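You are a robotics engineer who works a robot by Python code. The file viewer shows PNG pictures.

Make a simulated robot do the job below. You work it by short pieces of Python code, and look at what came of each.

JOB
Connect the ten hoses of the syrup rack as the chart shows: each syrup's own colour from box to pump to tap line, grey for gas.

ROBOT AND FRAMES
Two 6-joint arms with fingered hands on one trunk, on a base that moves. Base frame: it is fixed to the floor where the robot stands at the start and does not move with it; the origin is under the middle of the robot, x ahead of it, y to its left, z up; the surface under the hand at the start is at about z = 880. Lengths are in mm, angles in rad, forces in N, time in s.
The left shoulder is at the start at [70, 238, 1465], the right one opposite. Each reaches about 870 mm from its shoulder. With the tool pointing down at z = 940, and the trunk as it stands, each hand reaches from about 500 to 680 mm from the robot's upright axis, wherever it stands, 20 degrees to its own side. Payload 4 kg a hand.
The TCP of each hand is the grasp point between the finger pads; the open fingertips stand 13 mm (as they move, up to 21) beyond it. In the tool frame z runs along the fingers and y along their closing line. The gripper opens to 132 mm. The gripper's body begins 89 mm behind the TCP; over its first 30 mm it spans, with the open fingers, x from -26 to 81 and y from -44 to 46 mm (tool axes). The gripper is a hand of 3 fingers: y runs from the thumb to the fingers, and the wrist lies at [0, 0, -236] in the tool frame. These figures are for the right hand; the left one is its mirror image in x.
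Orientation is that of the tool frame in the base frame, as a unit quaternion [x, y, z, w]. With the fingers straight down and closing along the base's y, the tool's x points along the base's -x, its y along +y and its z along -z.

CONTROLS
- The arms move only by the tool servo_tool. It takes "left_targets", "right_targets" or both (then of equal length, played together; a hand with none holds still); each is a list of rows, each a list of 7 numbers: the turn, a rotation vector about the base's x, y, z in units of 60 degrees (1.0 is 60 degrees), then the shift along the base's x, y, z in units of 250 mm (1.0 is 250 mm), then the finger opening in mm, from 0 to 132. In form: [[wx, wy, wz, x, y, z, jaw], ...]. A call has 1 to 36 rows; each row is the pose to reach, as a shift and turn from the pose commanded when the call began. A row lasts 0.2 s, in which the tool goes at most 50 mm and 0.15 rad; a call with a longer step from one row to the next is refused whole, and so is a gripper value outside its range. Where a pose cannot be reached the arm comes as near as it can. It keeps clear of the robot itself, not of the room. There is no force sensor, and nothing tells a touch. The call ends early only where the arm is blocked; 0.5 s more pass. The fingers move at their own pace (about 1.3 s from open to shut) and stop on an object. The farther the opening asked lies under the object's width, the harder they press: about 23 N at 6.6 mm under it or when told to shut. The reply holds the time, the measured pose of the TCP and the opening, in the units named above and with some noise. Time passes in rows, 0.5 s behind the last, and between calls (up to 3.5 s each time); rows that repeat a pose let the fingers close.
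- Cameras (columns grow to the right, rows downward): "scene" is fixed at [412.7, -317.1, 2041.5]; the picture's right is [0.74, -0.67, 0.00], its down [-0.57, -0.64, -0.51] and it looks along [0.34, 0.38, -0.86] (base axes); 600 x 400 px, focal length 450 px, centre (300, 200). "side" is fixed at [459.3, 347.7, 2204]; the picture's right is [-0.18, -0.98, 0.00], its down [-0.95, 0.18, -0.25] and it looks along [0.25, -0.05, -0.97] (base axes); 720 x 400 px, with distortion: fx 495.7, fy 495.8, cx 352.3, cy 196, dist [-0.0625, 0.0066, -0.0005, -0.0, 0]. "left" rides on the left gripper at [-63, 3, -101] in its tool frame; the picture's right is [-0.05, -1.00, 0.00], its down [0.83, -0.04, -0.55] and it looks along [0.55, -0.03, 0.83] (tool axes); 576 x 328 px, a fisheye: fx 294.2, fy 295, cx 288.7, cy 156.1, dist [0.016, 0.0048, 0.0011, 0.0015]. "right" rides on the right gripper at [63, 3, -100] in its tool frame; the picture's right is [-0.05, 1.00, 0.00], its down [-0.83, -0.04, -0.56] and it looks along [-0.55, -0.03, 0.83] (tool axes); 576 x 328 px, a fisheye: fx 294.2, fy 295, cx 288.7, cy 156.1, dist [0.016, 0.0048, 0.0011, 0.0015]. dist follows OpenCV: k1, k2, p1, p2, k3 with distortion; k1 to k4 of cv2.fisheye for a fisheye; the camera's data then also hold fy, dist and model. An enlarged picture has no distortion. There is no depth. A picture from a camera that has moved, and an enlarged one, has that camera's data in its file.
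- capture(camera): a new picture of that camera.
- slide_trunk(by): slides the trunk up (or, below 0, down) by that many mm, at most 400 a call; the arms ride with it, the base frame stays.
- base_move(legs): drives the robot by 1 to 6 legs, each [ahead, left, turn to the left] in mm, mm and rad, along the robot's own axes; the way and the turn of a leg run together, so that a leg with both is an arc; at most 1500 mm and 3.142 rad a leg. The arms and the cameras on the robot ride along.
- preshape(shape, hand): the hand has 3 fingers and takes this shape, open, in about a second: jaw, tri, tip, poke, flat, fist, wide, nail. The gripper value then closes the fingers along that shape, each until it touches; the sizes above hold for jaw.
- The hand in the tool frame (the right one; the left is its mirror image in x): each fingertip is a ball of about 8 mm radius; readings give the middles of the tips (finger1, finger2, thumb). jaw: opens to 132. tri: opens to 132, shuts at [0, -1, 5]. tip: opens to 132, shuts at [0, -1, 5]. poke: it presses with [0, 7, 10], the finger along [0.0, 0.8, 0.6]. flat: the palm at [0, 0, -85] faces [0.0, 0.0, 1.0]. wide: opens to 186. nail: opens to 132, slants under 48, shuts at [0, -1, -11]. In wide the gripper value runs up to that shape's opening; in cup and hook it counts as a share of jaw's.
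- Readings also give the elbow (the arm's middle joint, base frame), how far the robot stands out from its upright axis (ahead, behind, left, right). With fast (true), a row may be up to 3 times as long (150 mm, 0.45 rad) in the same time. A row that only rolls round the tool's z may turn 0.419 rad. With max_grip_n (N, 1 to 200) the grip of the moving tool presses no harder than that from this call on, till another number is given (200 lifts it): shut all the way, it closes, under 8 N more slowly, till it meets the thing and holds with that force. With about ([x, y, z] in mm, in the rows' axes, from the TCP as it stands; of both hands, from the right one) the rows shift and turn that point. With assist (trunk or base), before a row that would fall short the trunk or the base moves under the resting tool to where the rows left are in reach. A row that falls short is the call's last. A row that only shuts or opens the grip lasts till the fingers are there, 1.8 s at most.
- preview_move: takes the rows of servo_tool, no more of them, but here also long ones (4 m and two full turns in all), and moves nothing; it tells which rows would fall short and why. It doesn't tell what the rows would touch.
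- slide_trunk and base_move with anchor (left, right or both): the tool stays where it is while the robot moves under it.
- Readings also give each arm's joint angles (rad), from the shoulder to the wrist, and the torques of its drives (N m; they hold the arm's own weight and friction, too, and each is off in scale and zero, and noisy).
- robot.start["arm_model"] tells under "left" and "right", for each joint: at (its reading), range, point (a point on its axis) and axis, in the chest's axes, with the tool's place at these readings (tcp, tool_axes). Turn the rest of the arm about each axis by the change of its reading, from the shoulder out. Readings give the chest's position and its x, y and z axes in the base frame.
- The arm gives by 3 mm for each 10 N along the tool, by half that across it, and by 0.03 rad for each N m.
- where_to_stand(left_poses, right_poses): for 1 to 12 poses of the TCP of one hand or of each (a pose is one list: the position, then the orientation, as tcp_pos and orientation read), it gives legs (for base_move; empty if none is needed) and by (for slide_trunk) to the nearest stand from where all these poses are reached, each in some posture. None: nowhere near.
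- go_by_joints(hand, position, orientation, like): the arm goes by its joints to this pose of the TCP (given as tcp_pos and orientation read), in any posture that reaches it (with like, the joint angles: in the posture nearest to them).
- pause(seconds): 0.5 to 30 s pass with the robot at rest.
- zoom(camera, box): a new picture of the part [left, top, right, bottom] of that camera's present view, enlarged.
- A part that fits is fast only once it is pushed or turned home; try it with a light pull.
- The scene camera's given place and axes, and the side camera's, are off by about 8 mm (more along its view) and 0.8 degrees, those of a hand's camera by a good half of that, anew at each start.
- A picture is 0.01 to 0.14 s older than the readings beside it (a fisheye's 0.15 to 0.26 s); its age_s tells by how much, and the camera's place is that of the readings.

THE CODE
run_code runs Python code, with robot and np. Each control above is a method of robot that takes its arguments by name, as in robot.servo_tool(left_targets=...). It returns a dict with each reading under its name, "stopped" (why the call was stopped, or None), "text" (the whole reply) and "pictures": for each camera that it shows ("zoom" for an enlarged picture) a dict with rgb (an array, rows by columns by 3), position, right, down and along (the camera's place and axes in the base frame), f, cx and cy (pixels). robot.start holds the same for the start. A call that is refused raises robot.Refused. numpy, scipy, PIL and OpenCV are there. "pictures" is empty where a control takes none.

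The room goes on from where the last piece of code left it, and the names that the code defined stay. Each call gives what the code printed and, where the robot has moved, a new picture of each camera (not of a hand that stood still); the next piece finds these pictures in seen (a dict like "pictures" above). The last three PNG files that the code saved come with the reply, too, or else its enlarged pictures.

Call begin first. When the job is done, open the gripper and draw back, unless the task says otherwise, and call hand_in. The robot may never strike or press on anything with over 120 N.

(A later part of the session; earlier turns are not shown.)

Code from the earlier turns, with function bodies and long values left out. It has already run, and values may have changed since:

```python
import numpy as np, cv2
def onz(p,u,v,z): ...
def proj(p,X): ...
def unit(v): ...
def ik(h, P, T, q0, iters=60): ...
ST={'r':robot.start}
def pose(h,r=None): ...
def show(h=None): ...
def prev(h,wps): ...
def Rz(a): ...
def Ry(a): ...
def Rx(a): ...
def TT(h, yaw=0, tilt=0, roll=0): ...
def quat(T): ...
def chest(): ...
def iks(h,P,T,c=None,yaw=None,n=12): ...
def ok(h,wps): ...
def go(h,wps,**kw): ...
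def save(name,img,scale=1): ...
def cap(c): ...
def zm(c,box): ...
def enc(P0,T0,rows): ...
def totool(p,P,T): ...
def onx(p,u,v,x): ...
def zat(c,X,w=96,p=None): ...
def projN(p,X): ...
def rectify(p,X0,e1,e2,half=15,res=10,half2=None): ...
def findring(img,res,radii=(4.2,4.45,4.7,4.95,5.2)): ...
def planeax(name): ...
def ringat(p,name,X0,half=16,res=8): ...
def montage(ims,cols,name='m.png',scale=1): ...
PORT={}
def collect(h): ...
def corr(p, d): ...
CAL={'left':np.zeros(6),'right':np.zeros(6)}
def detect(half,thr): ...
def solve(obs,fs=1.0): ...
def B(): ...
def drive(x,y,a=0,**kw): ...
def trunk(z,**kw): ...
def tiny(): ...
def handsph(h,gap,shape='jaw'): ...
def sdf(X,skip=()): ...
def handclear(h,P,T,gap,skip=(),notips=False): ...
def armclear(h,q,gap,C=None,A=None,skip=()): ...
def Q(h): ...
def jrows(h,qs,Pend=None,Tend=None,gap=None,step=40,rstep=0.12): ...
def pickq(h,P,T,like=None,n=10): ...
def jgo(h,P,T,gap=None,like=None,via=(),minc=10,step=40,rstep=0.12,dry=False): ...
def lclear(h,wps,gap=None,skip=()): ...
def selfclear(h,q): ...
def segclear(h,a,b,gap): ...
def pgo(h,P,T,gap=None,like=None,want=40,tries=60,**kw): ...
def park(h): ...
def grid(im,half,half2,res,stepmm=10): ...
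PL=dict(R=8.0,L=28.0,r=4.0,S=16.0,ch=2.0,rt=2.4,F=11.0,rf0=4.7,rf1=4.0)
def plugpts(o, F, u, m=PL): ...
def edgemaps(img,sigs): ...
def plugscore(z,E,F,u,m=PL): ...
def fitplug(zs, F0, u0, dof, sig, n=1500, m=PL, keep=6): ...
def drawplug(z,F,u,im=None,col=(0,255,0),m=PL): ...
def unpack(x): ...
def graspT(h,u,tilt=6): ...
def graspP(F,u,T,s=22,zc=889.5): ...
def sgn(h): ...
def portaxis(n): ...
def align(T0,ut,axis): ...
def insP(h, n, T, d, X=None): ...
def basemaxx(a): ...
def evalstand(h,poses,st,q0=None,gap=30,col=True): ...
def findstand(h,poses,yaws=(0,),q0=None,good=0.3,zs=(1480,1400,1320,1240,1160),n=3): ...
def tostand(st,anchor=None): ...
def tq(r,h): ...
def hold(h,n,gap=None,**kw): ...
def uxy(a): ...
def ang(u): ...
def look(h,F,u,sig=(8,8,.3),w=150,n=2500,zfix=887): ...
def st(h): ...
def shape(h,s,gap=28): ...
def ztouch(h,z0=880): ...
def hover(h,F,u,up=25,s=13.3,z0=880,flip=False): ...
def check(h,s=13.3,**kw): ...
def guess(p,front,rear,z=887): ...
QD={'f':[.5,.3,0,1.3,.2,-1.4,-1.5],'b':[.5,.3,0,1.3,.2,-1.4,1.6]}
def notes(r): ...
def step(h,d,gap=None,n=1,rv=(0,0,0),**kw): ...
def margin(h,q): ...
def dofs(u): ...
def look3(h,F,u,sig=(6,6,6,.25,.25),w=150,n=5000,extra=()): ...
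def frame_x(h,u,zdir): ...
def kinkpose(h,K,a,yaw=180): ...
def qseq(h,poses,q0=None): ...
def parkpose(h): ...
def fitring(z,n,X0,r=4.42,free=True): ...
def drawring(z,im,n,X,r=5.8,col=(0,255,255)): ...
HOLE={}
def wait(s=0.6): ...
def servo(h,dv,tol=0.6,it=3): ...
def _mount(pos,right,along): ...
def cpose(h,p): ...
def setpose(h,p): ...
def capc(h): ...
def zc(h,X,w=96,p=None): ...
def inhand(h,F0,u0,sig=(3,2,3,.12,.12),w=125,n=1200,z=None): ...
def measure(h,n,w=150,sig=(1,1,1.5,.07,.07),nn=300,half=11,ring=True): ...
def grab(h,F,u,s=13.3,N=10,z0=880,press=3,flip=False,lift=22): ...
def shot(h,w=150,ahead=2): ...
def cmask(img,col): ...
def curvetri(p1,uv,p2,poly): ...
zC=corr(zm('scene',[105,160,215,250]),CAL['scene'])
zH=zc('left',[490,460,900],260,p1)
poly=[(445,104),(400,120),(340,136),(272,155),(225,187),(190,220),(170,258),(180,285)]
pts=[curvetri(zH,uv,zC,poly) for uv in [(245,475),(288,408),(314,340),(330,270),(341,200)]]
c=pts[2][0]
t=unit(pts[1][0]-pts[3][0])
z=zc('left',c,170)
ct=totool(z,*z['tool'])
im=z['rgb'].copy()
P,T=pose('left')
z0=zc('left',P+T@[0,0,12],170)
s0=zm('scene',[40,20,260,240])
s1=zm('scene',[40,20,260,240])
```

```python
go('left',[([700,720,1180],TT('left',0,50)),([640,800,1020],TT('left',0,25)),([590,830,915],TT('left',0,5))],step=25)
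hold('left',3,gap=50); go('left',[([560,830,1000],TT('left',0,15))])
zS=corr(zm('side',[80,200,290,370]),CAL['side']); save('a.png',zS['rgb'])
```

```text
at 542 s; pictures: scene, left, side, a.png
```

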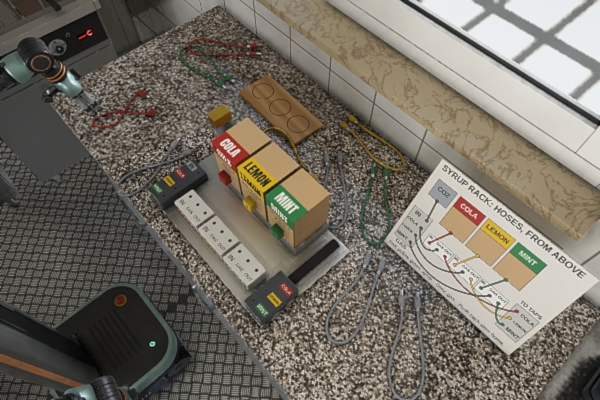

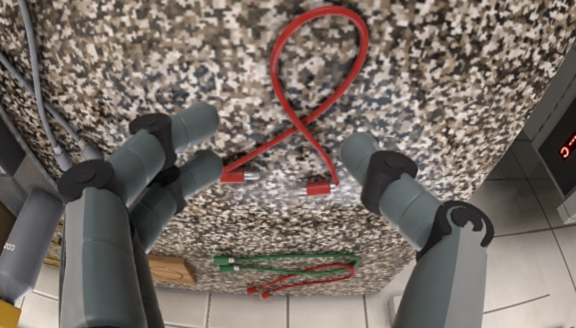

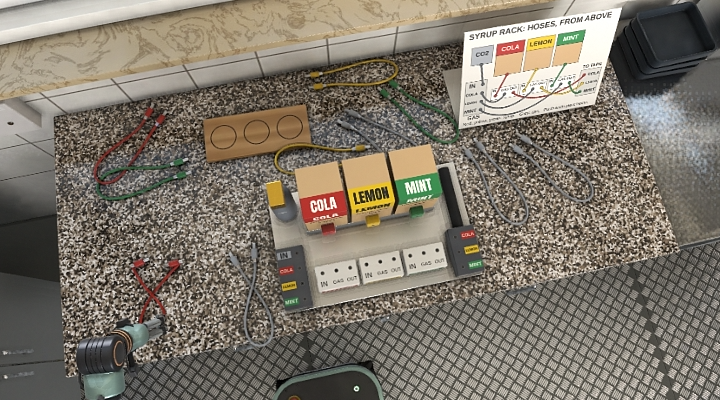

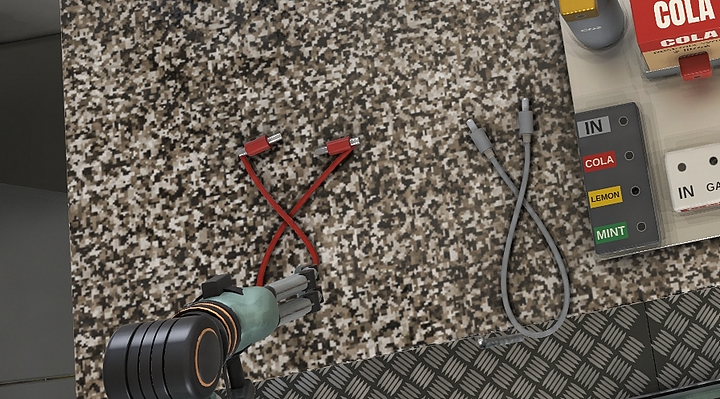

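```python
K=onz(zS,243,154,887); c1=onz(zS,268,190,885); cdir=unit((c1-K)*[1,1,0]); print(K,c1,ang(cdir),guess(zS,(268,141),(248,150)))
# camera on the plug's side: tool x (left) points along the cord away from the plug
def cordT(h,cdir): return graspT(h,cdir,0)
T=cordT('left',cdir); P=K+36*cdir; P[2]=877
shape('left','nail',24)
stn=findstand('left',[(P+[0,0,40],T),(P-[0,0,4],T)],q0=np.array(QD['b']),n=2)
```

```text
[729.2 893.2 887. ] [682.6 868.8 885. ] -152.31273363952846 (array([739. , 863.5, 887. ]), array([ 0.3, -1. , -0. ]))
stand [ 123.  498.    0. 1400.] margin 0.37 [[0.59, 0.28, 0.0, 1.03, 0.23, -1.64, 1.91], [0.61, 0.26, 0.0, 0.86, 0.21, -1.49, 1.88]]
stand [ 223.  498.    0. 1480.] margin 0.42 [[0.22, 0.33, 0.0, 1.3, 0.32, -1.54, 1.97], [0.25, 0.3, 0.0, 1.12, 0.29, -1.4, 1.93]]
at 546 s; pictures: scene, left, side
```

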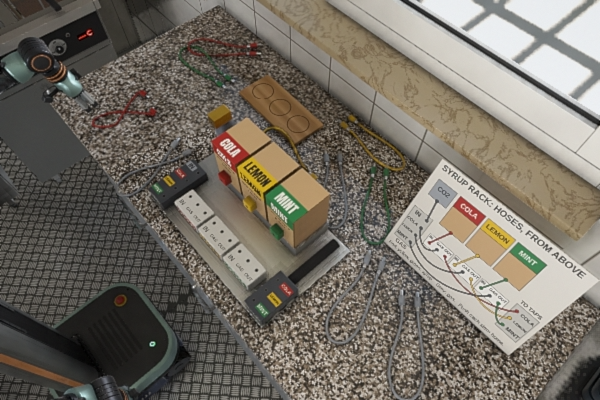

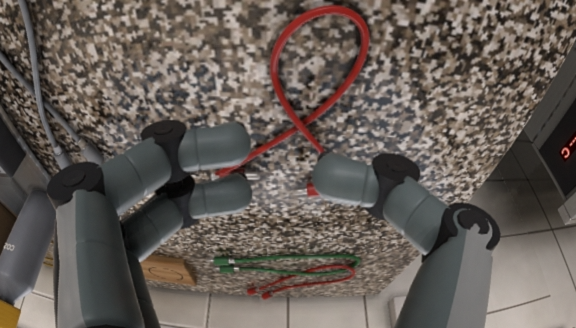

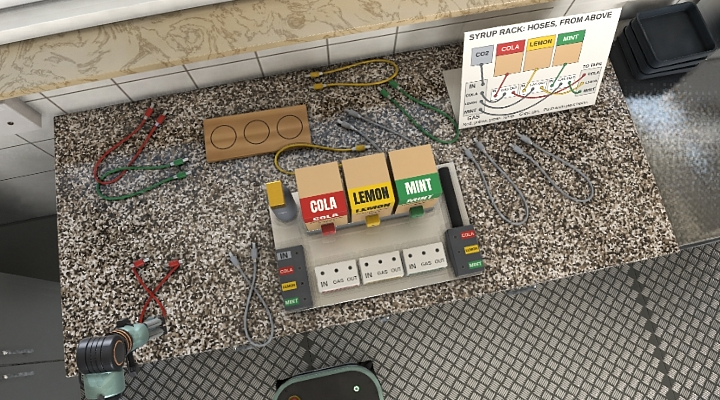

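```python
go('left',[([620,830,1000],TT('left',0,10))])
tostand([123,498,0,1400],'left')
pgo('left',P+[0,0,60],T,like=QD['b']); go('left',[(P+[0,0,22],T)]); wait()
z=zc('left',K+15*cdir,260); save('a.png',z['rgb']); zK=z
```

```text
base [123.0, 496.5, 0.023] None
Traceback (most recent call last):
  File "code80", line 4, in <module>
    pgo('left',P+[0,0,60],T,like=QD['b']); go('left',[(P+[0,0,22],T)]); wait()
    ~~~^^^^^^^^^^^^^^^^^^^^^^^^^^^^^^^^^^
RuntimeError: no IK
at 550 s; pictures: scene, right, left, side
```

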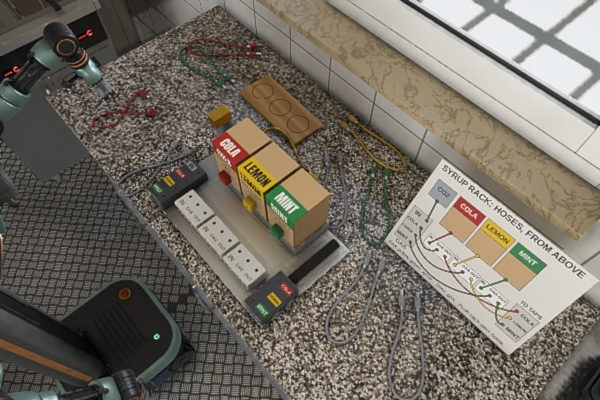

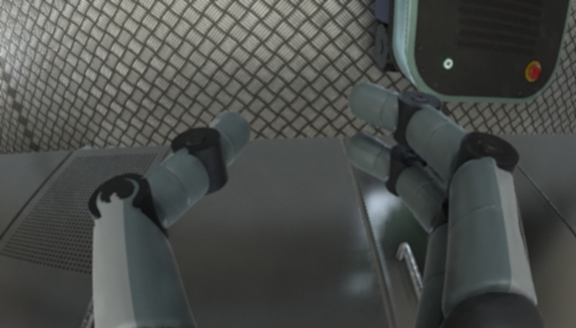

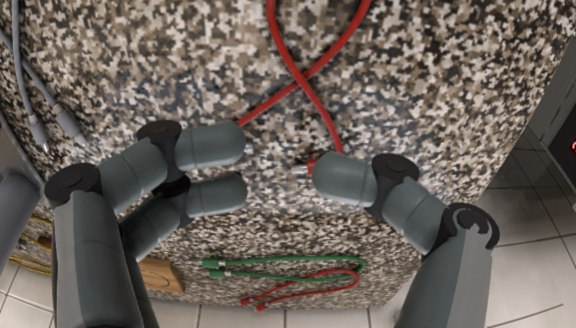

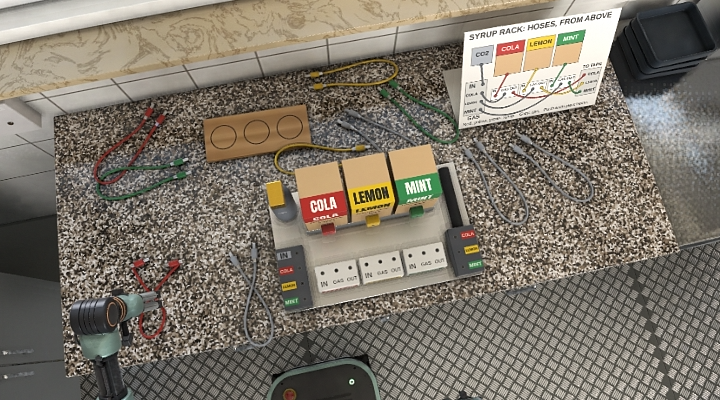

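```python
lib21=r'''
def pickq(h,P,T,like=None,n=10):
    C,A=chest(); q0=Q(h) if like is None else np.array(like,float); s=[]
    for seed in (q0,Q(h)):
        q,e,er=ik(h,A.T@(np.array(P)-C),A.T@T,seed)
        if e<1 and er<0.01: s.append(q)
    if not s or like is None: s+=iks(h,P,T,n=n)
    if not s: raise RuntimeError('no IK')
    return min(s,key=lambda q:np.abs(q-q0).sum())
'''
open('lib21.py','w').write(lib21); exec(lib21)
pgo('left',P+[0,0,60],T,like=QD['b']); go('left',[(P+[0,0,22],T)]); wait()
z=zc('left',K+15*cdir,260); save('a.png',z['rgb']); zK=z
```

```text
at 559 s; pictures: scene, left, side, a.png
```

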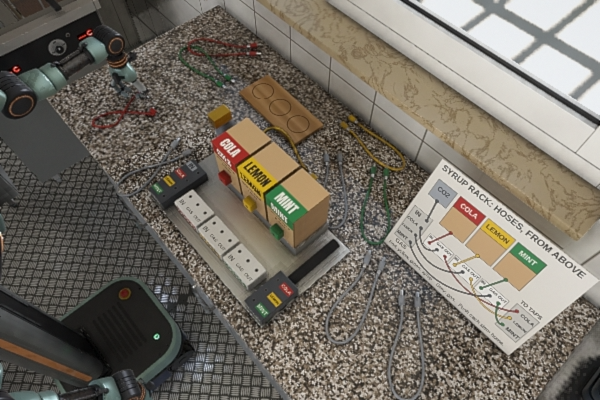

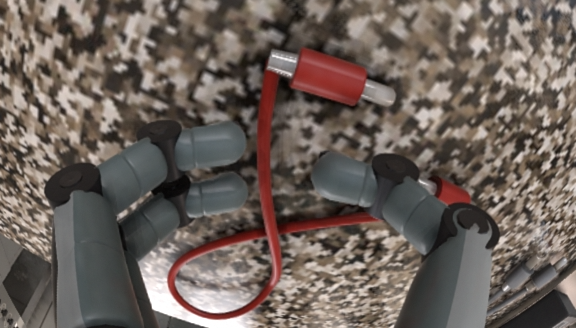

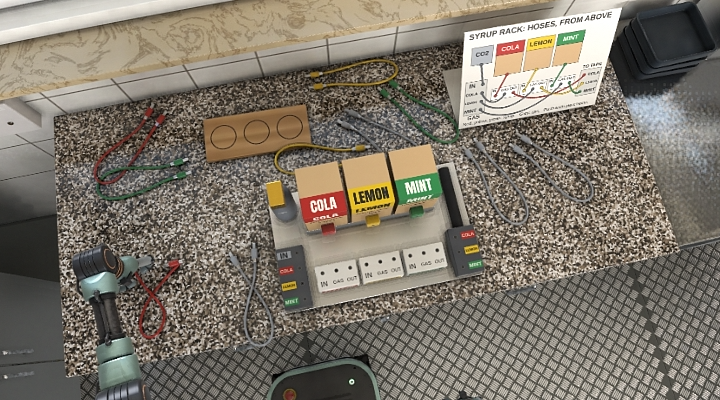

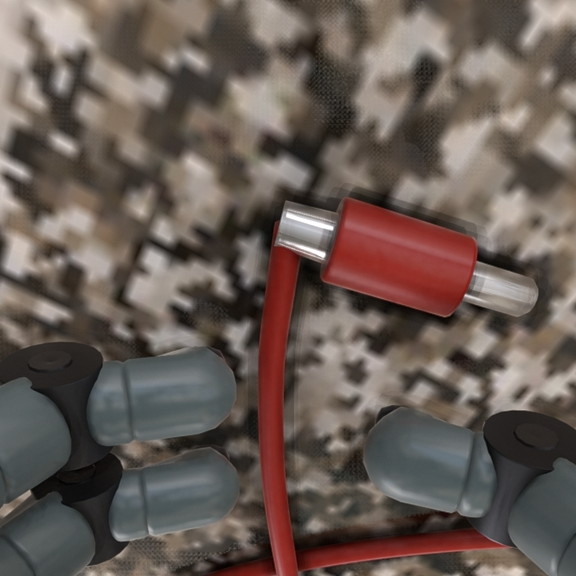

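```python
K=onz(zK,286,228,888); c1=onz(zK,273,330,887); c2=onz(zK,273,450,887); cdir=unit((c2-c1)*[1,1,0]); print(K,c1,c2)
c=c1+cdir*(32-np.linalg.norm(c1-K))
grab('left',c,cdir,s=0,N=12,lift=25); P,T=pose('left')
step('left',[0,0,70],n=5); wait(2); st('left')
P,T=pose('left'); z=zc('left',P+T@[-30,0,10],230); save('a.png',z['rgb'])
```

```text
[728.8 895.3 888. ] [708.9 887.5 887. ] [681.5 872.9 887. ]
grab: down [697.6 884.6 876.8] want [699.5 882.5 877. ] gap 0.0 0.0 [[-11.6, 5.4, -10.8], [12.2, 5.2, -11.1], [0.1, -12.0, -11.7]]
  t 567.4 gap 0.0 [[-11.6, 5.4, -10.8], [12.2, 5.2, -11.1], [0.1, -12.0, -11.7]]
at 569 s; pictures: scene, left, side, a.png
```

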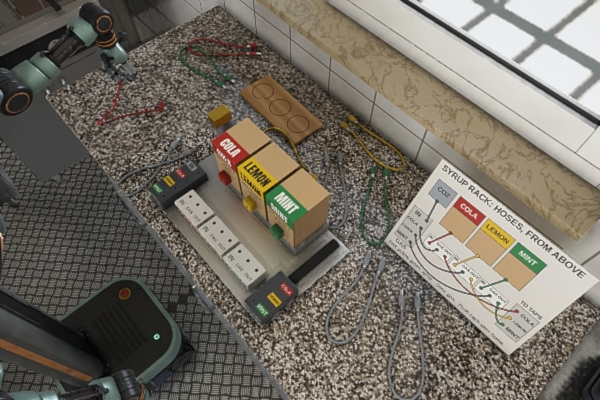

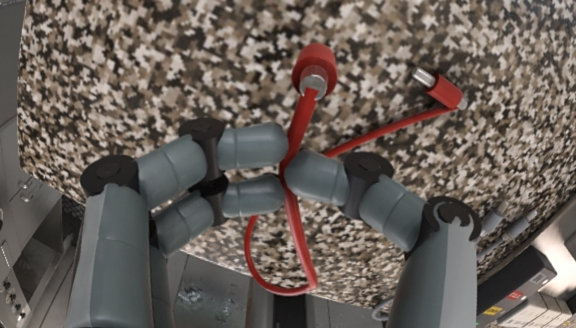

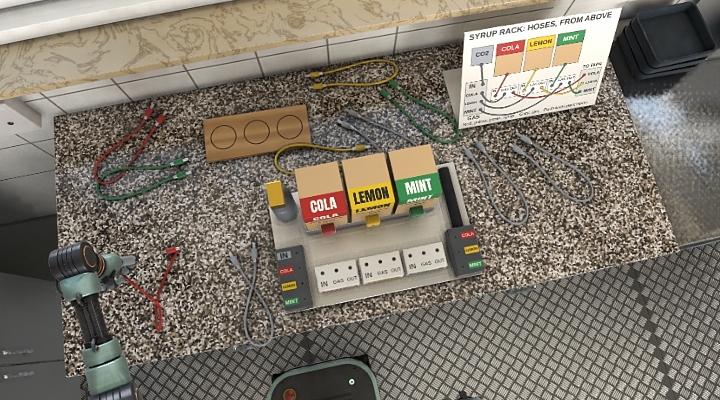

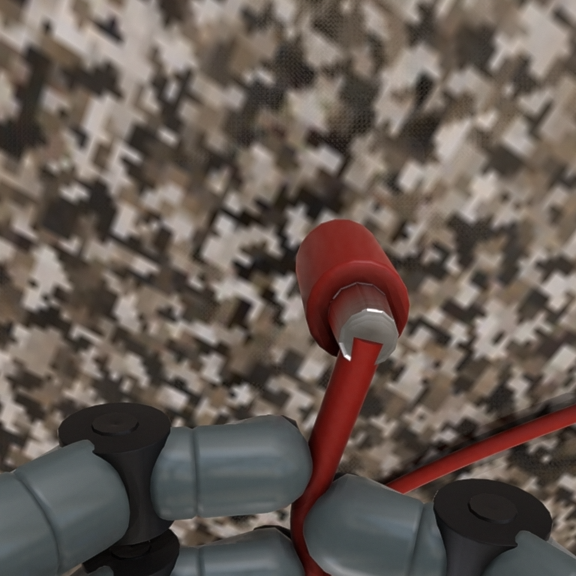

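```python
lib22=r'''
_a=np.radians(np.arange(0,360,10.)); _ca,_sa=np.cos(_a),np.sin(_a)
def plugpts(o,F,u,m=PL):
    R,L,r,S=m['R'],m['L'],m['r'],m['S']
    v=F-o; ax=v@u; v=v-ax*u; dist=max(np.linalg.norm(v),1e-6); v=v/dist; n=np.cross(u,v)
    # local coordinates: a along u, b along n, c along v; the camera is at (-ax,0,-dist)
    Lp=[];Lt=[];W=[]
    def side(s0,s1,r0,r1,k,w):
        s=np.linspace(s0,s1,k); rr=np.linspace(r0,r1,k); sa=np.minimum(rr/dist,.99); ca=np.sqrt(1-sa**2)
        fs=dist/np.hypot(dist,s+ax)*(rr<dist)
        for sg in (1,-1):
            Lp.append(np.c_[s,rr*ca*sg,-rr*sa]); Lt.append(np.tile([1.,0,0],(k,1))); W.append(w*fs*abs(s1-s0)/k)
    def rim(s,rr,w,sub=1,wn=None):
        ca,sa=_ca[::sub],_sa[::sub]; Lp.append(np.c_[np.full(len(ca),s),rr*sa,-rr*ca]); Lt.append(np.c_[0*ca,ca,sa])
        cs=abs(s+ax)/np.hypot(dist,s+ax); ww=w*rr*0.1745*sub*np.sqrt(ca**2+(sa*cs)**2)
        W.append(ww if wn is None else ww*np.where(ca*dist>rr,wn,1))
    side(-L+.5,-.5,R,R,14,1); side(1,S-m['ch']-.3,r,r,9,.7); side(-L-1,-L-m['F']+.5,m['rf0'],m['rf1'],5,.6)
    rim(0,R-.1,1,wn=(1 if ax>0 else .3)); rim(-L,R-.1,1,wn=(.25 if ax-L>0 else 1)); rim(-L-.8,m['rf0'],.5,2); rim(-L-m['F'],m['rf1'],.7,2); rim(S,m['rt'],.8,2)
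    Lp=np.vstack(Lp); Lt=np.vstack(Lt); W=np.concatenate(W)
    c=np.array([-ax,0,-dist]); D=c-Lp; A=D[:,1]**2+D[:,2]**2+1e-9; Bq=Lp[:,1]*D[:,1]+Lp[:,2]*D[:,2]; C0=Lp[:,1]**2+Lp[:,2]**2
    da=np.where(np.abs(D[:,0])<1e-6,1e-6,D[:,0]); vis=np.ones(len(W),bool)
    for s0,s1,rr in ((-L+.1,-.1,R-.35),(-L-m['F']+.1,-L-.9,m['rf1']-.1),(0,S-.1,m['rt']-.1),(0,S-m['ch'],r-.3)):
        disc=Bq**2-A*(C0-rr*rr); sq=np.sqrt(np.maximum(disc,0)); t0=(-Bq-sq)/A; t1=(-Bq+sq)/A
        ta,tb=(s0-Lp[:,0])/da,(s1-Lp[:,0])/da
        vis&=~((disc>0)&(np.minimum(t1,np.maximum(ta,tb))>np.maximum(np.maximum(t0,np.minimum(ta,tb)),0)))
    M=np.array([u,n,v]); return F+Lp[vis]@M,Lt[vis]@M,W[vis]+1e-6
def dangle(h,Kt=None,w=130,sig=(4,4,4,.12,.12),n=1500,z=None):
    # Kt: the ferrule's top in the tool frame
    P,T=pose(h); Kt=DK[h] if Kt is None else np.array(Kt,float); LL=PL['L']+PL['F']
    z=z or zc(h,P+T@Kt-[0,0,18],w); P,T=z['tool']; u0=np.array([0,0,-1.])
    F,u,s=fitplug(z,P+T@Kt+LL*u0,u0,dofs(u0),sig,n=n,keep=6)
    DK[h]=T.T@(F-LL*u-P); tip=F+PL['S']*u
    print('dangle K',DK[h],'tip',tip,'lean',np.degrees(u[:2]),s)
    return tip,u,s,drawplug(z,F,u),z
DK={}
'''
open('lib22.py','w').write(lib22); exec(lib22)
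ct=totool(z,*z['tool']); print(onz(ct,368,335,-9))
ims=[]
zz=[]
for i in range(3):
    wait(0.7); zz.append(zc('left',P+T@[-30,-8,10],130))
for z in zz:
    tip,u,s,im,_=dangle('left',onz(ct,368,335,-9),z=z); ims.append(im)
montage(ims,3,scale=.75); st('left')
```

```text
[-32.4 -10.2  -9. ]
dangle K [-34.1  -9.5 -15.8] tip [729.6 892.4 932.8] lean [-0.6  1.4] 0.395
dangle K [-34.4  -9.5 -16.2] tip [729.8 891.8 933.3] lean [-0.6  0.5] 0.381
dangle K [-34.7  -9.4 -16.6] tip [729.8 891.3 933.6] lean [-0.8 -0.2] 0.4
  t 574.3 gap 0.0 [[-11.6, 5.4, -10.8], [12.2, 5.2, -11.1], [0.1, -12.0, -11.7]]
at 574 s; pictures: scene, side, m.png
```

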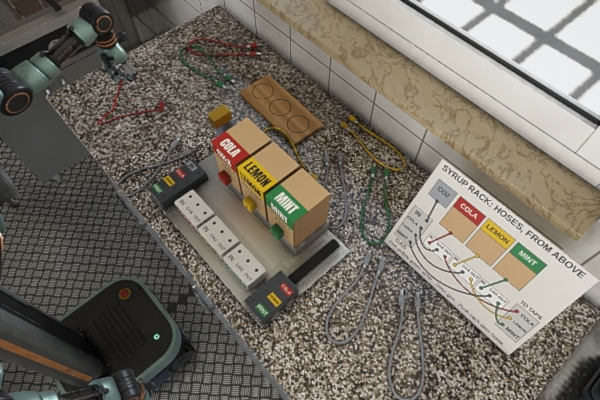

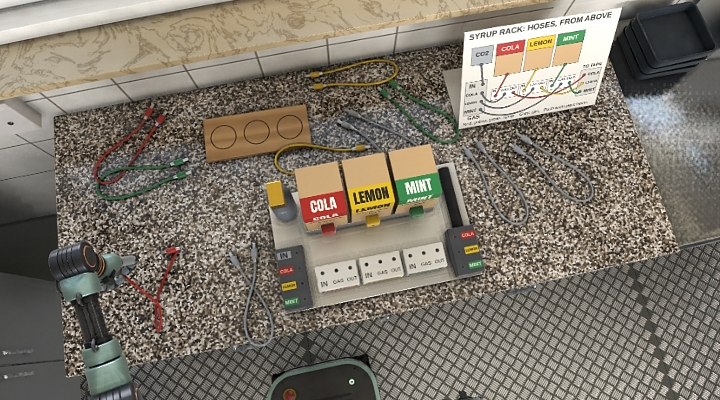

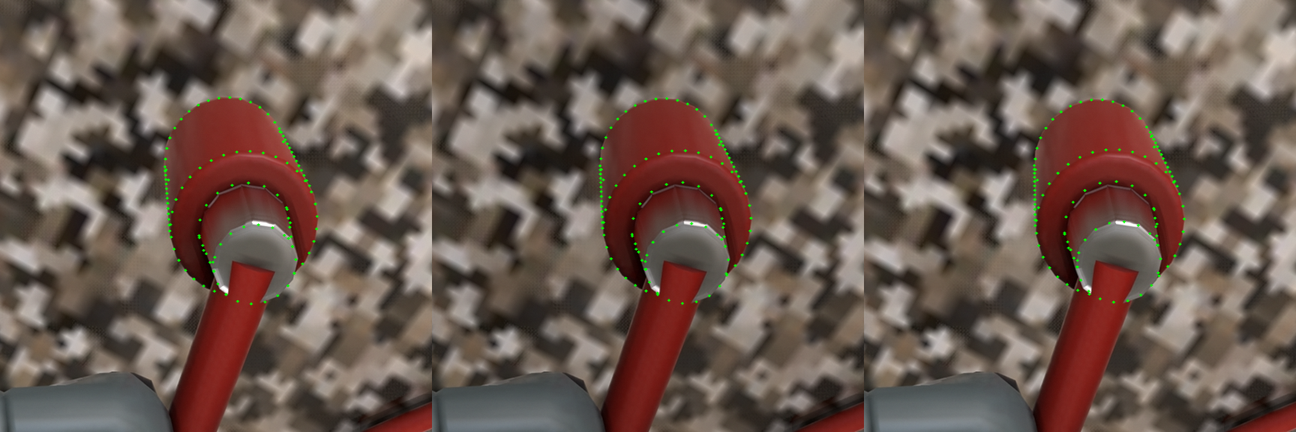

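```python
HANG=PL['L']+PL['F']+PL['S']
def danP(h,n,T,up,side=(0,0),X=None):
    X=HOLE.get(n,PORT[n]) if X is None else X
    return X+[side[0],side[1],up+HANG]-T@DK[h]
trunk(1480,anchor='left')
T=TT('left',100,0)
go('left',[([660,800,1030],TT('left',160,0)),([620,740,1030],T)],step=25); st('left')
P=danP('left','cI',T,12,(-22,0)); print(P)
stn=findstand('left',[(P+[0,0,40],T),(P+[22,0,-30],T)],q0=Q('left'),n=2)
b=ST['r']['robot x, y, heading']
drive(b[0],b[1]-(740-P[1])+20,0); wait(1); show('left'); st('left')
go('left',[(P+[0,0,15],T),(P,T)],step=15); wait(1.5)
tip,u,s,im,z=dangle('left',w=200)
X,s,r,im2=ringat(z,'cI',PORT['cI'],11); print(X-PORT['cI'],s,r); drawring(z,im,'cI',X); save('a.png',im)
```

```text
t 580.6 gap 0.0 [[-11.6, 5.4, -10.8], [12.2, 5.2, -11.1], [0.1, -12.0, -11.7]]
[593.4 428.4 986.4]
stand [ 123.  -70.    0. 1480.] margin 0.32 [[0.26, 0.69, 0.0, 1.38, 0.67, -1.68, 0.05], [0.37, 0.55, 0.0, 1.07, 0.51, -1.51, -0.08]]
stand [ 223.  -70.    0. 1480.] margin 0.38 [[-0.23, 1.07, 0.0, 1.73, 1.04, -1.42, 0.32], [-0.06, 0.77, 0.0, 1.49, 0.77, -1.46, 0.12]]
base [124.5, 206.6, -0.003] None
left P [ 625.9  434.2 1030.2] x [-0.155, 0.988, -0.002] z [-0.005, -0.003, -1.0] gap 0.0 q [0.31, -0.01, 0.0, 1.63, -0.01, -1.95, 0.16]
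base [124.5, 206.6, -0.003] chest [125.4, 202.7, 1475.3] t 604.8 stopped None
  t 604.8 gap 0.0 [[-11.6, 5.4, -10.8], [12.2, 4.9, -10.7], [0.1, -12.0, -11.7]]
dangle K [-34.1 -11.  -15.2] tip [588.4 392.7 944. ] lean [-0.5  0.4] 0.39
[ 1.6 -0.3  0. ] 0.9519979357719421 4.45
at 609 s; pictures: scene, right, left, side, a.png
```

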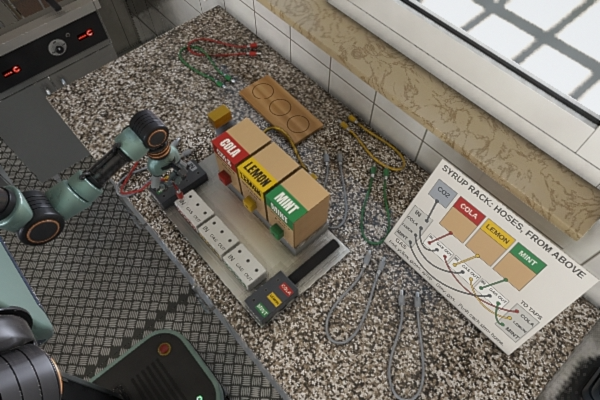

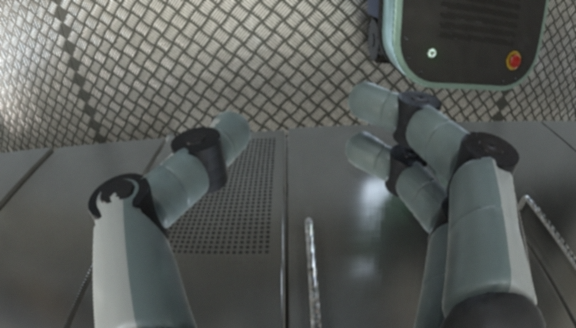

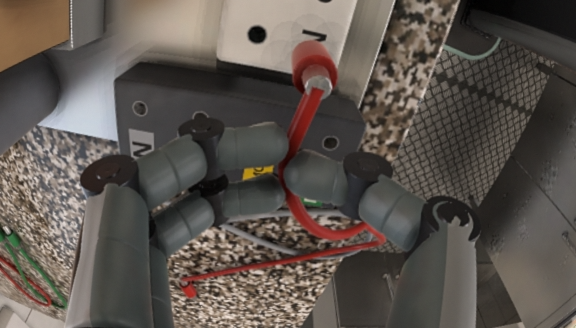

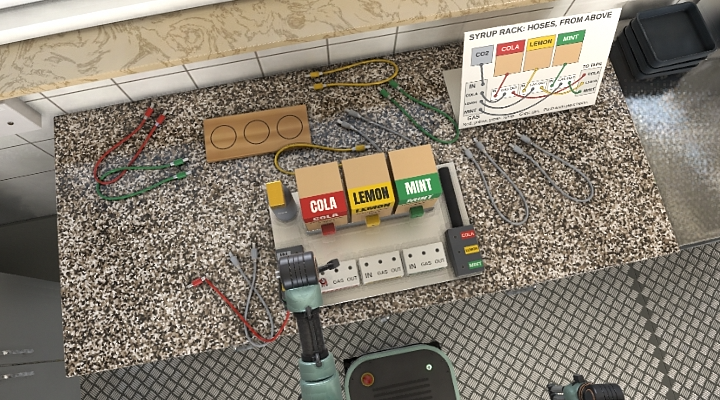

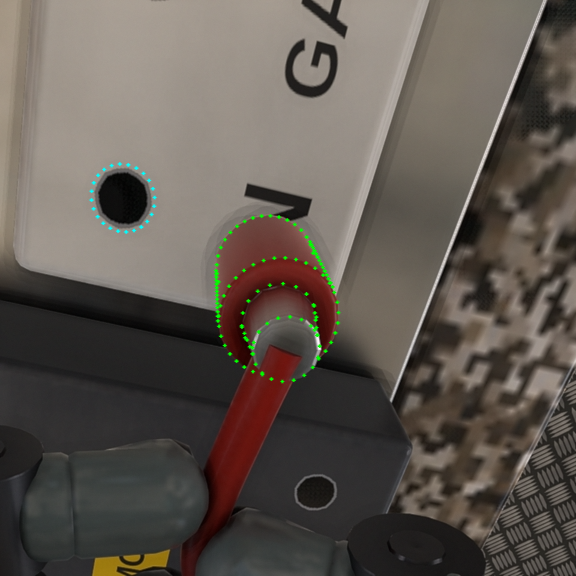

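```python
dv=X-tip; dv[2]+=5
step('left',dv,n=4); wait(1.5)
tip,u,s,im0,z=dangle('left',w=170,sig=(1,1,1.5,.05,.05),n=300); drawring(z,im0,'cI',X)
step('left',[0,0,-11],n=4); wait(.6)
tip,u,s,im1,z=dangle('left',w=170,sig=(2,2,3,.1,.1),n=600)
zs=zm('scene',[150,160,230,230])
montage([im0,im1,zs['rgb']],3,scale=.8)
```

```text
dangle K [-34.3 -11.  -15.3] tip [613.3 392.3 942. ] lean [-0.8  0.8] 0.417
dangle K [-34.1 -10.9 -15.4] tip [612.  393.1 932.8] lean [-1.1  1.4] 0.428
at 614 s; pictures: scene, left, side, m.png
```

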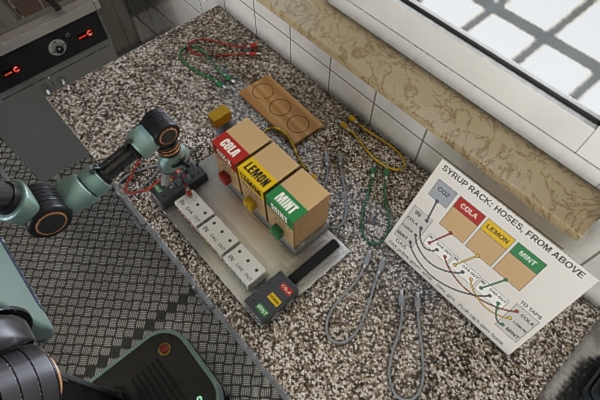

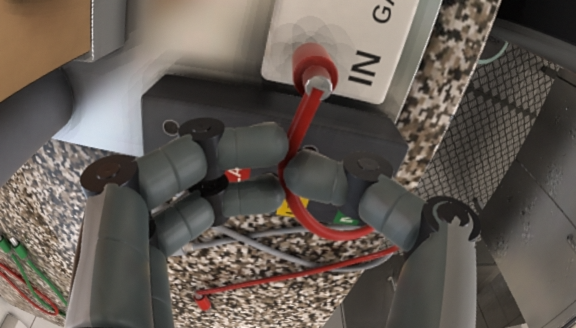

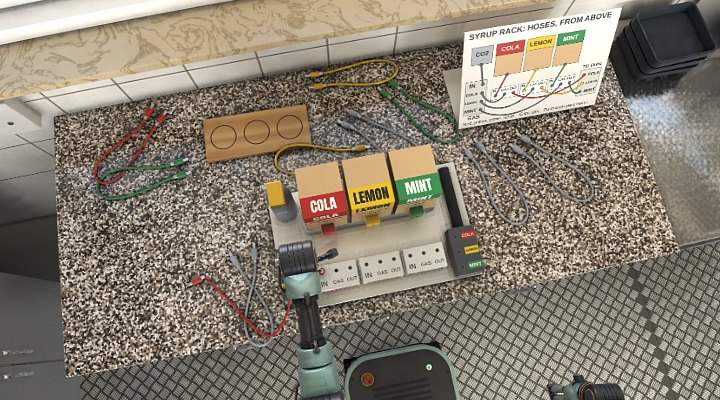

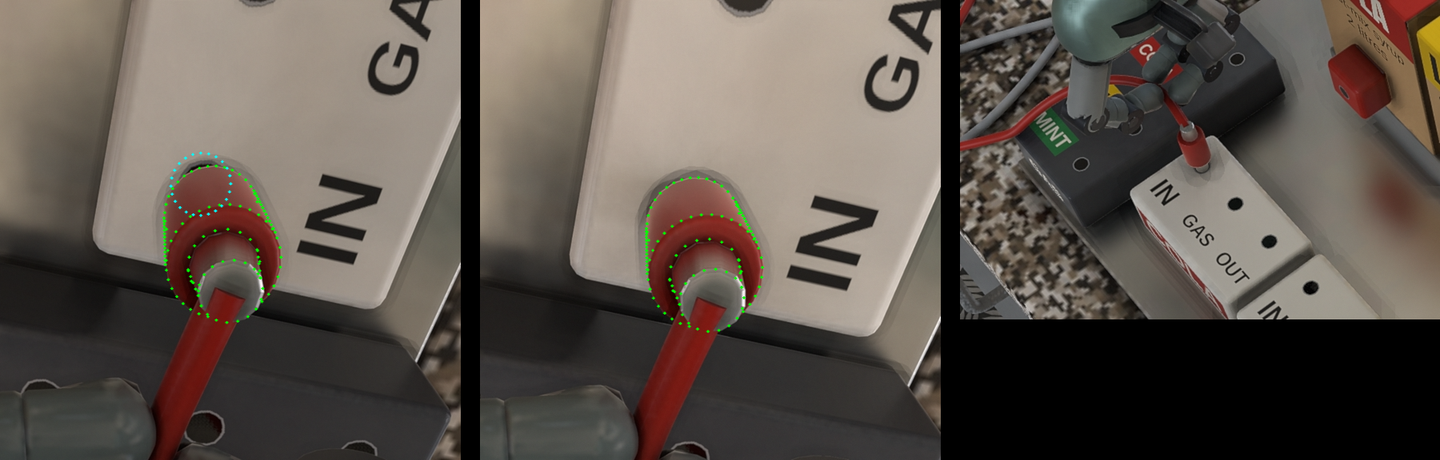

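```python
ims=[]
for i in range(3):
    r=step('left',[0,0,-5],n=2); wait(.5)
    tip,u,s,im,z=dangle('left',w=170,sig=(1,1,2.5,.05,.05),n=400); print(z['tool'][0]); ims.append(im)
zs=zm('scene',[165,170,215,220])
montage([ims[-1],zs['rgb']],2)
```

```text
dangle K [-33.6 -10.7 -19. ] tip [613.1 392.2 930.2] lean [-1.1  0.9] 0.411
[619.1 426.3 966.2]
dangle K [-32.1 -11.6 -22.9] tip [612.4 392.4 929.7] lean [ 1.2 -0.5] 0.394
[617.2 426.5 961.8]
dangle K [-30.2 -12.3 -28. ] tip [611.7 391.8 930.3] lean [ 1.9 -2.1] 0.394
[616.8 425.7 957.2]
at 618 s; pictures: scene, left, side, m.png
```

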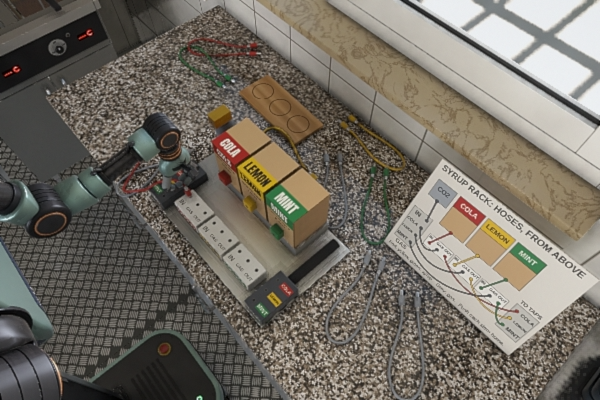

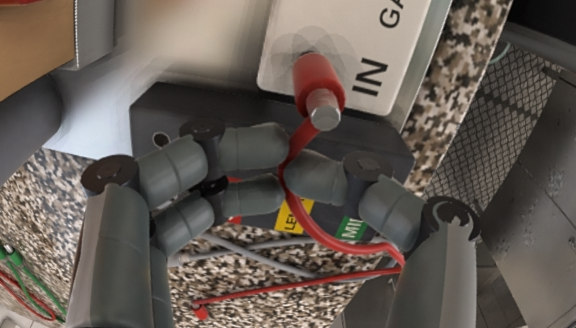

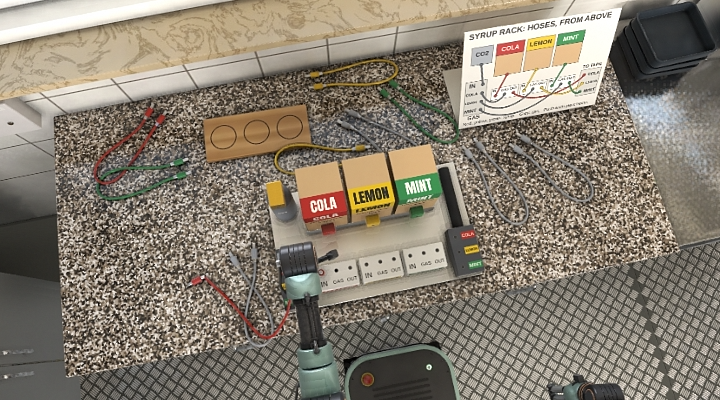

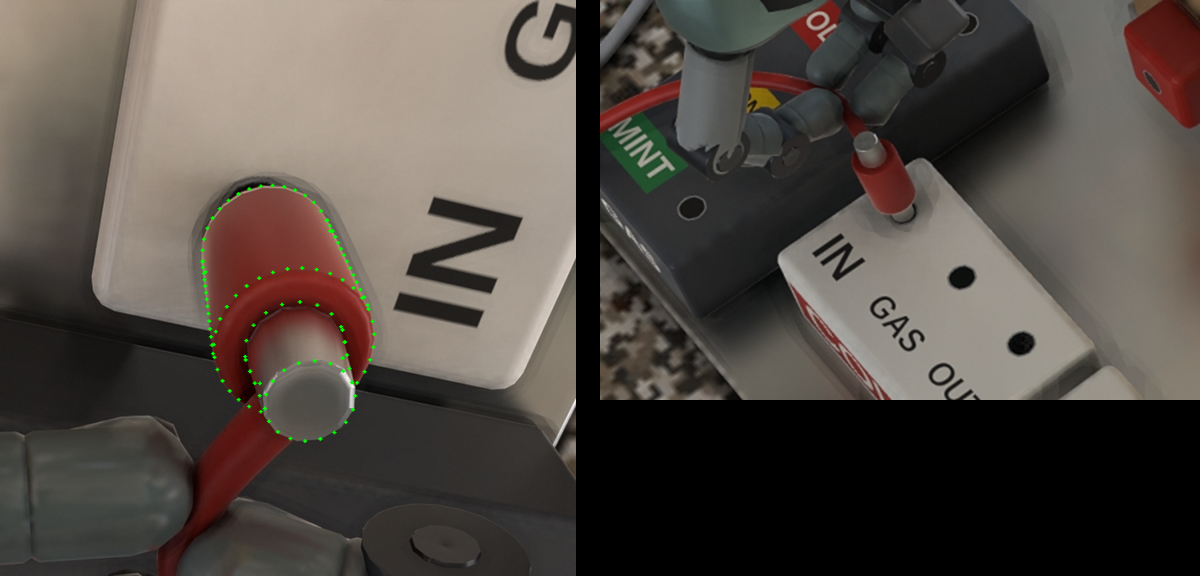

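```python
step('left',[0,0,9],n=2); hold('left',3,gap=30); wait(1.0); st('left')
tip,u,s,im,z=dangle('left',[-33,-11,-19],w=170,sig=(3,3,2.5,.12,.12),n=1500); print(z['tool'][0])
zs=zm('scene',[165,170,215,220])
montage([im,zs['rgb']],2)
```

```text
t 621.2 gap 28.3 [[-12.4, 23.6, -11.0], [12.1, 22.7, -11.0], [0.1, -24.9, -11.7]]
dangle K [-30.3  -6.7 -20. ] tip [612.1 392.4 931.1] lean [-4.  -4.9] 0.443
[617.3 428.1 965.8]
at 621 s; pictures: scene, left, side, m.png
```

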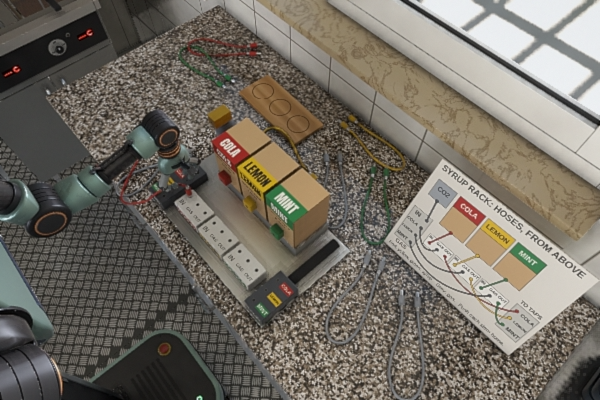

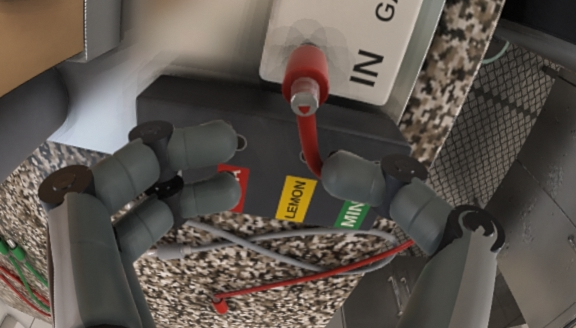

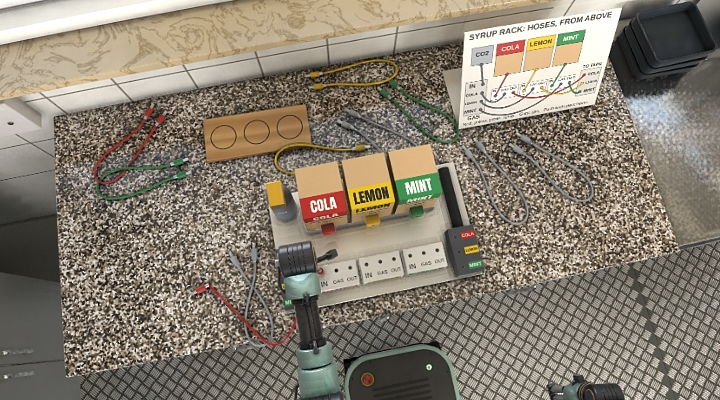

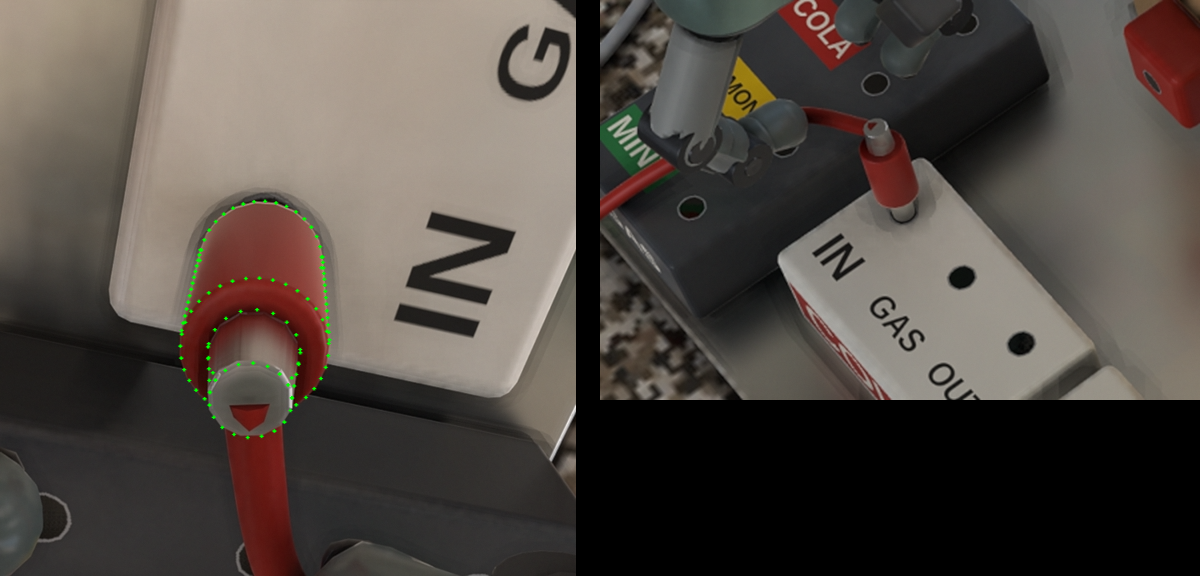

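```python
P,T=z['tool']; ax=np.array([tip[0]+0.3,tip[1]+0.3,0]); 
Pg=ax-T@[0,1.5,0]; Pg[2]=tip[2]+PL['S']+19-11.5; print(Pg-P)
step('left',[0,0,12],n=2); step('left',[Pg[0]-P[0],Pg[1]-P[1],0],n=4); step('left',[0,0,Pg[2]-P[2]-12],n=4)
z0=zc('left',[ax[0],ax[1],955],170)
r=hold('left',6,gap=0,max_grip_n=20); st('left'); print(tq(r,'left'))
z1=zc('left',[ax[0],ax[1],955],170); ims=[z0['rgb'],z1['rgb']]
for i in range(3):
    r=step('left',[0,0,-4],n=2); wait(.5); zz=zc('left',[ax[0],ax[1],950],170); print(zz['tool'][0],tq(r,'left'))
ims.append(zz['rgb'])
montage(ims,3,scale=.75)
```

```text
[ -6.4 -35.7  -9.9]
  t 626.8 gap 3.1 [[-11.7, 3.3, -13.1], [12.1, 13.3, -9.2], [-0.6, -11.6, -12.7]]
[9.3, -3.3, 0.2, 5.4, 0.6, -0.4, -0.0]
[613.3 392.9 954.9] [8.5, -4.3, -0.3, 3.8, 0.9, 0.1, 0.0]
[612.1 392.6 951.1] [7.8, -3.6, 0.3, 4.0, 0.7, 0.2, 0.0]
[612.3 391.5 950.5] [6.7, -2.5, 0.3, 2.2, 0.8, 0.1, 0.0]
at 631 s; pictures: scene, left, side, m.png
```

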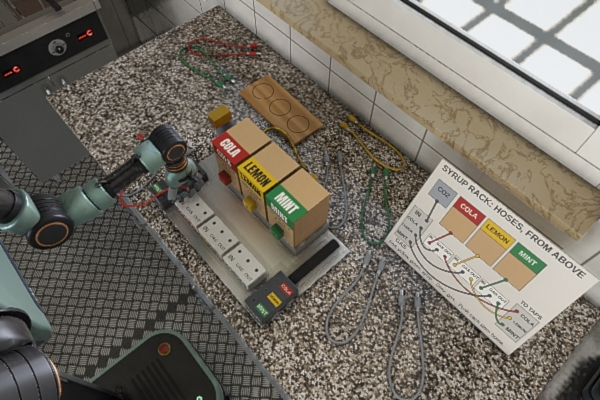

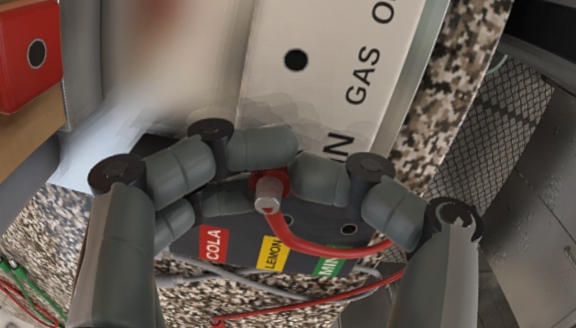

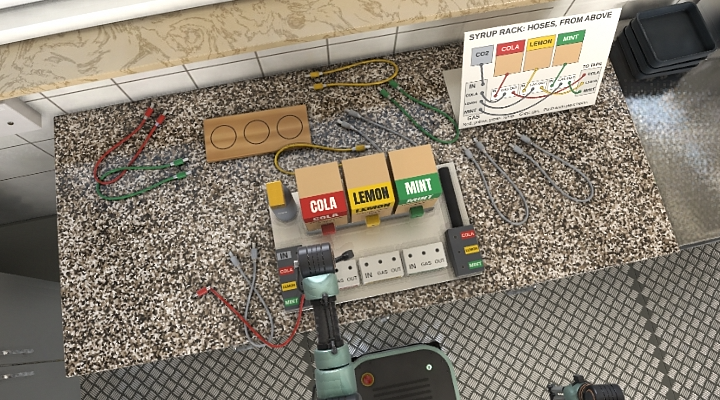

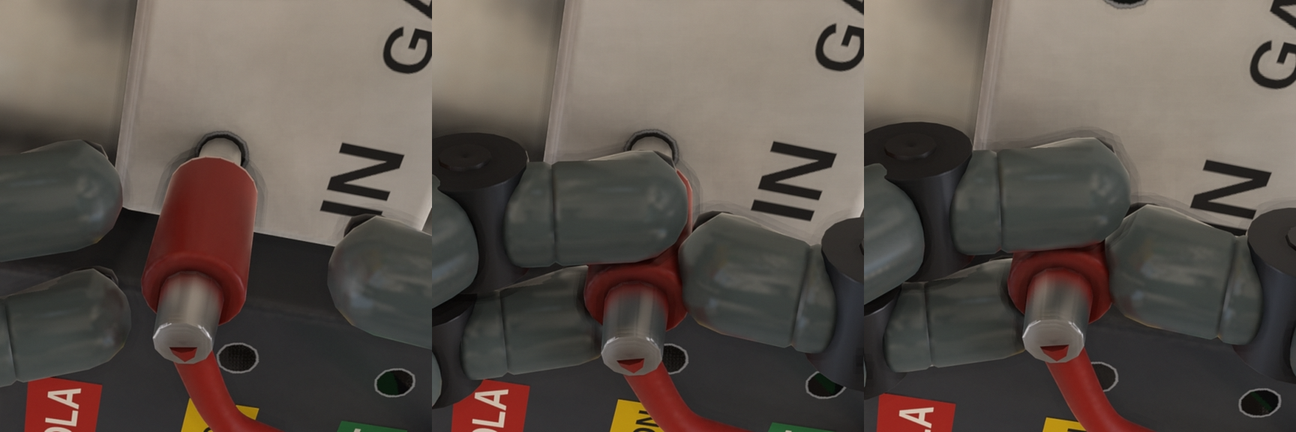

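```python
for i in range(4):
    r=step('left',[0,0,-3],n=2); wait(.5); p=capc('left'); print(p['tool'][0],tq(ST['r'],'left'),ST['r']['left_fingertips'])
zz=zc('left',[ax[0],ax[1],950],170)
zs=zm('scene',[165,175,215,225])
montage([zz['rgb'],zs['rgb']],2)
```

```text
[613.3 391.  948.6] [6.5, -1.6, 0.2, 2.1, 0.3, 0.6, -0.0] [[-11.9, 1.6, -11.9], [12.2, 12.8, -10.7], [0.5, -11.7, -13.1]]
[612.  391.8 947.1] [4.7, -2.2, 0.3, 1.5, 0.6, 0.5, 0.0] [[-11.9, 1.6, -11.9], [12.1, 12.5, -11.8], [0.5, -11.7, -13.1]]
[611.6 391.3 940.7] [6.2, -2.3, 0.1, 1.8, 0.3, 0.7, -0.0] [[-11.9, 1.6, -11.9], [12.1, 12.5, -11.8], [0.5, -11.7, -13.1]]
[610.4 391.5 939.9] [5.0, -2.0, 0.1, 1.6, 0.5, 0.7, -0.1] [[-11.6, 0.2, -13.7], [11.6, 14.3, -10.4], [-0.1, -11.0, -14.2]]
at 636 s; pictures: scene, left, side, m.png
```

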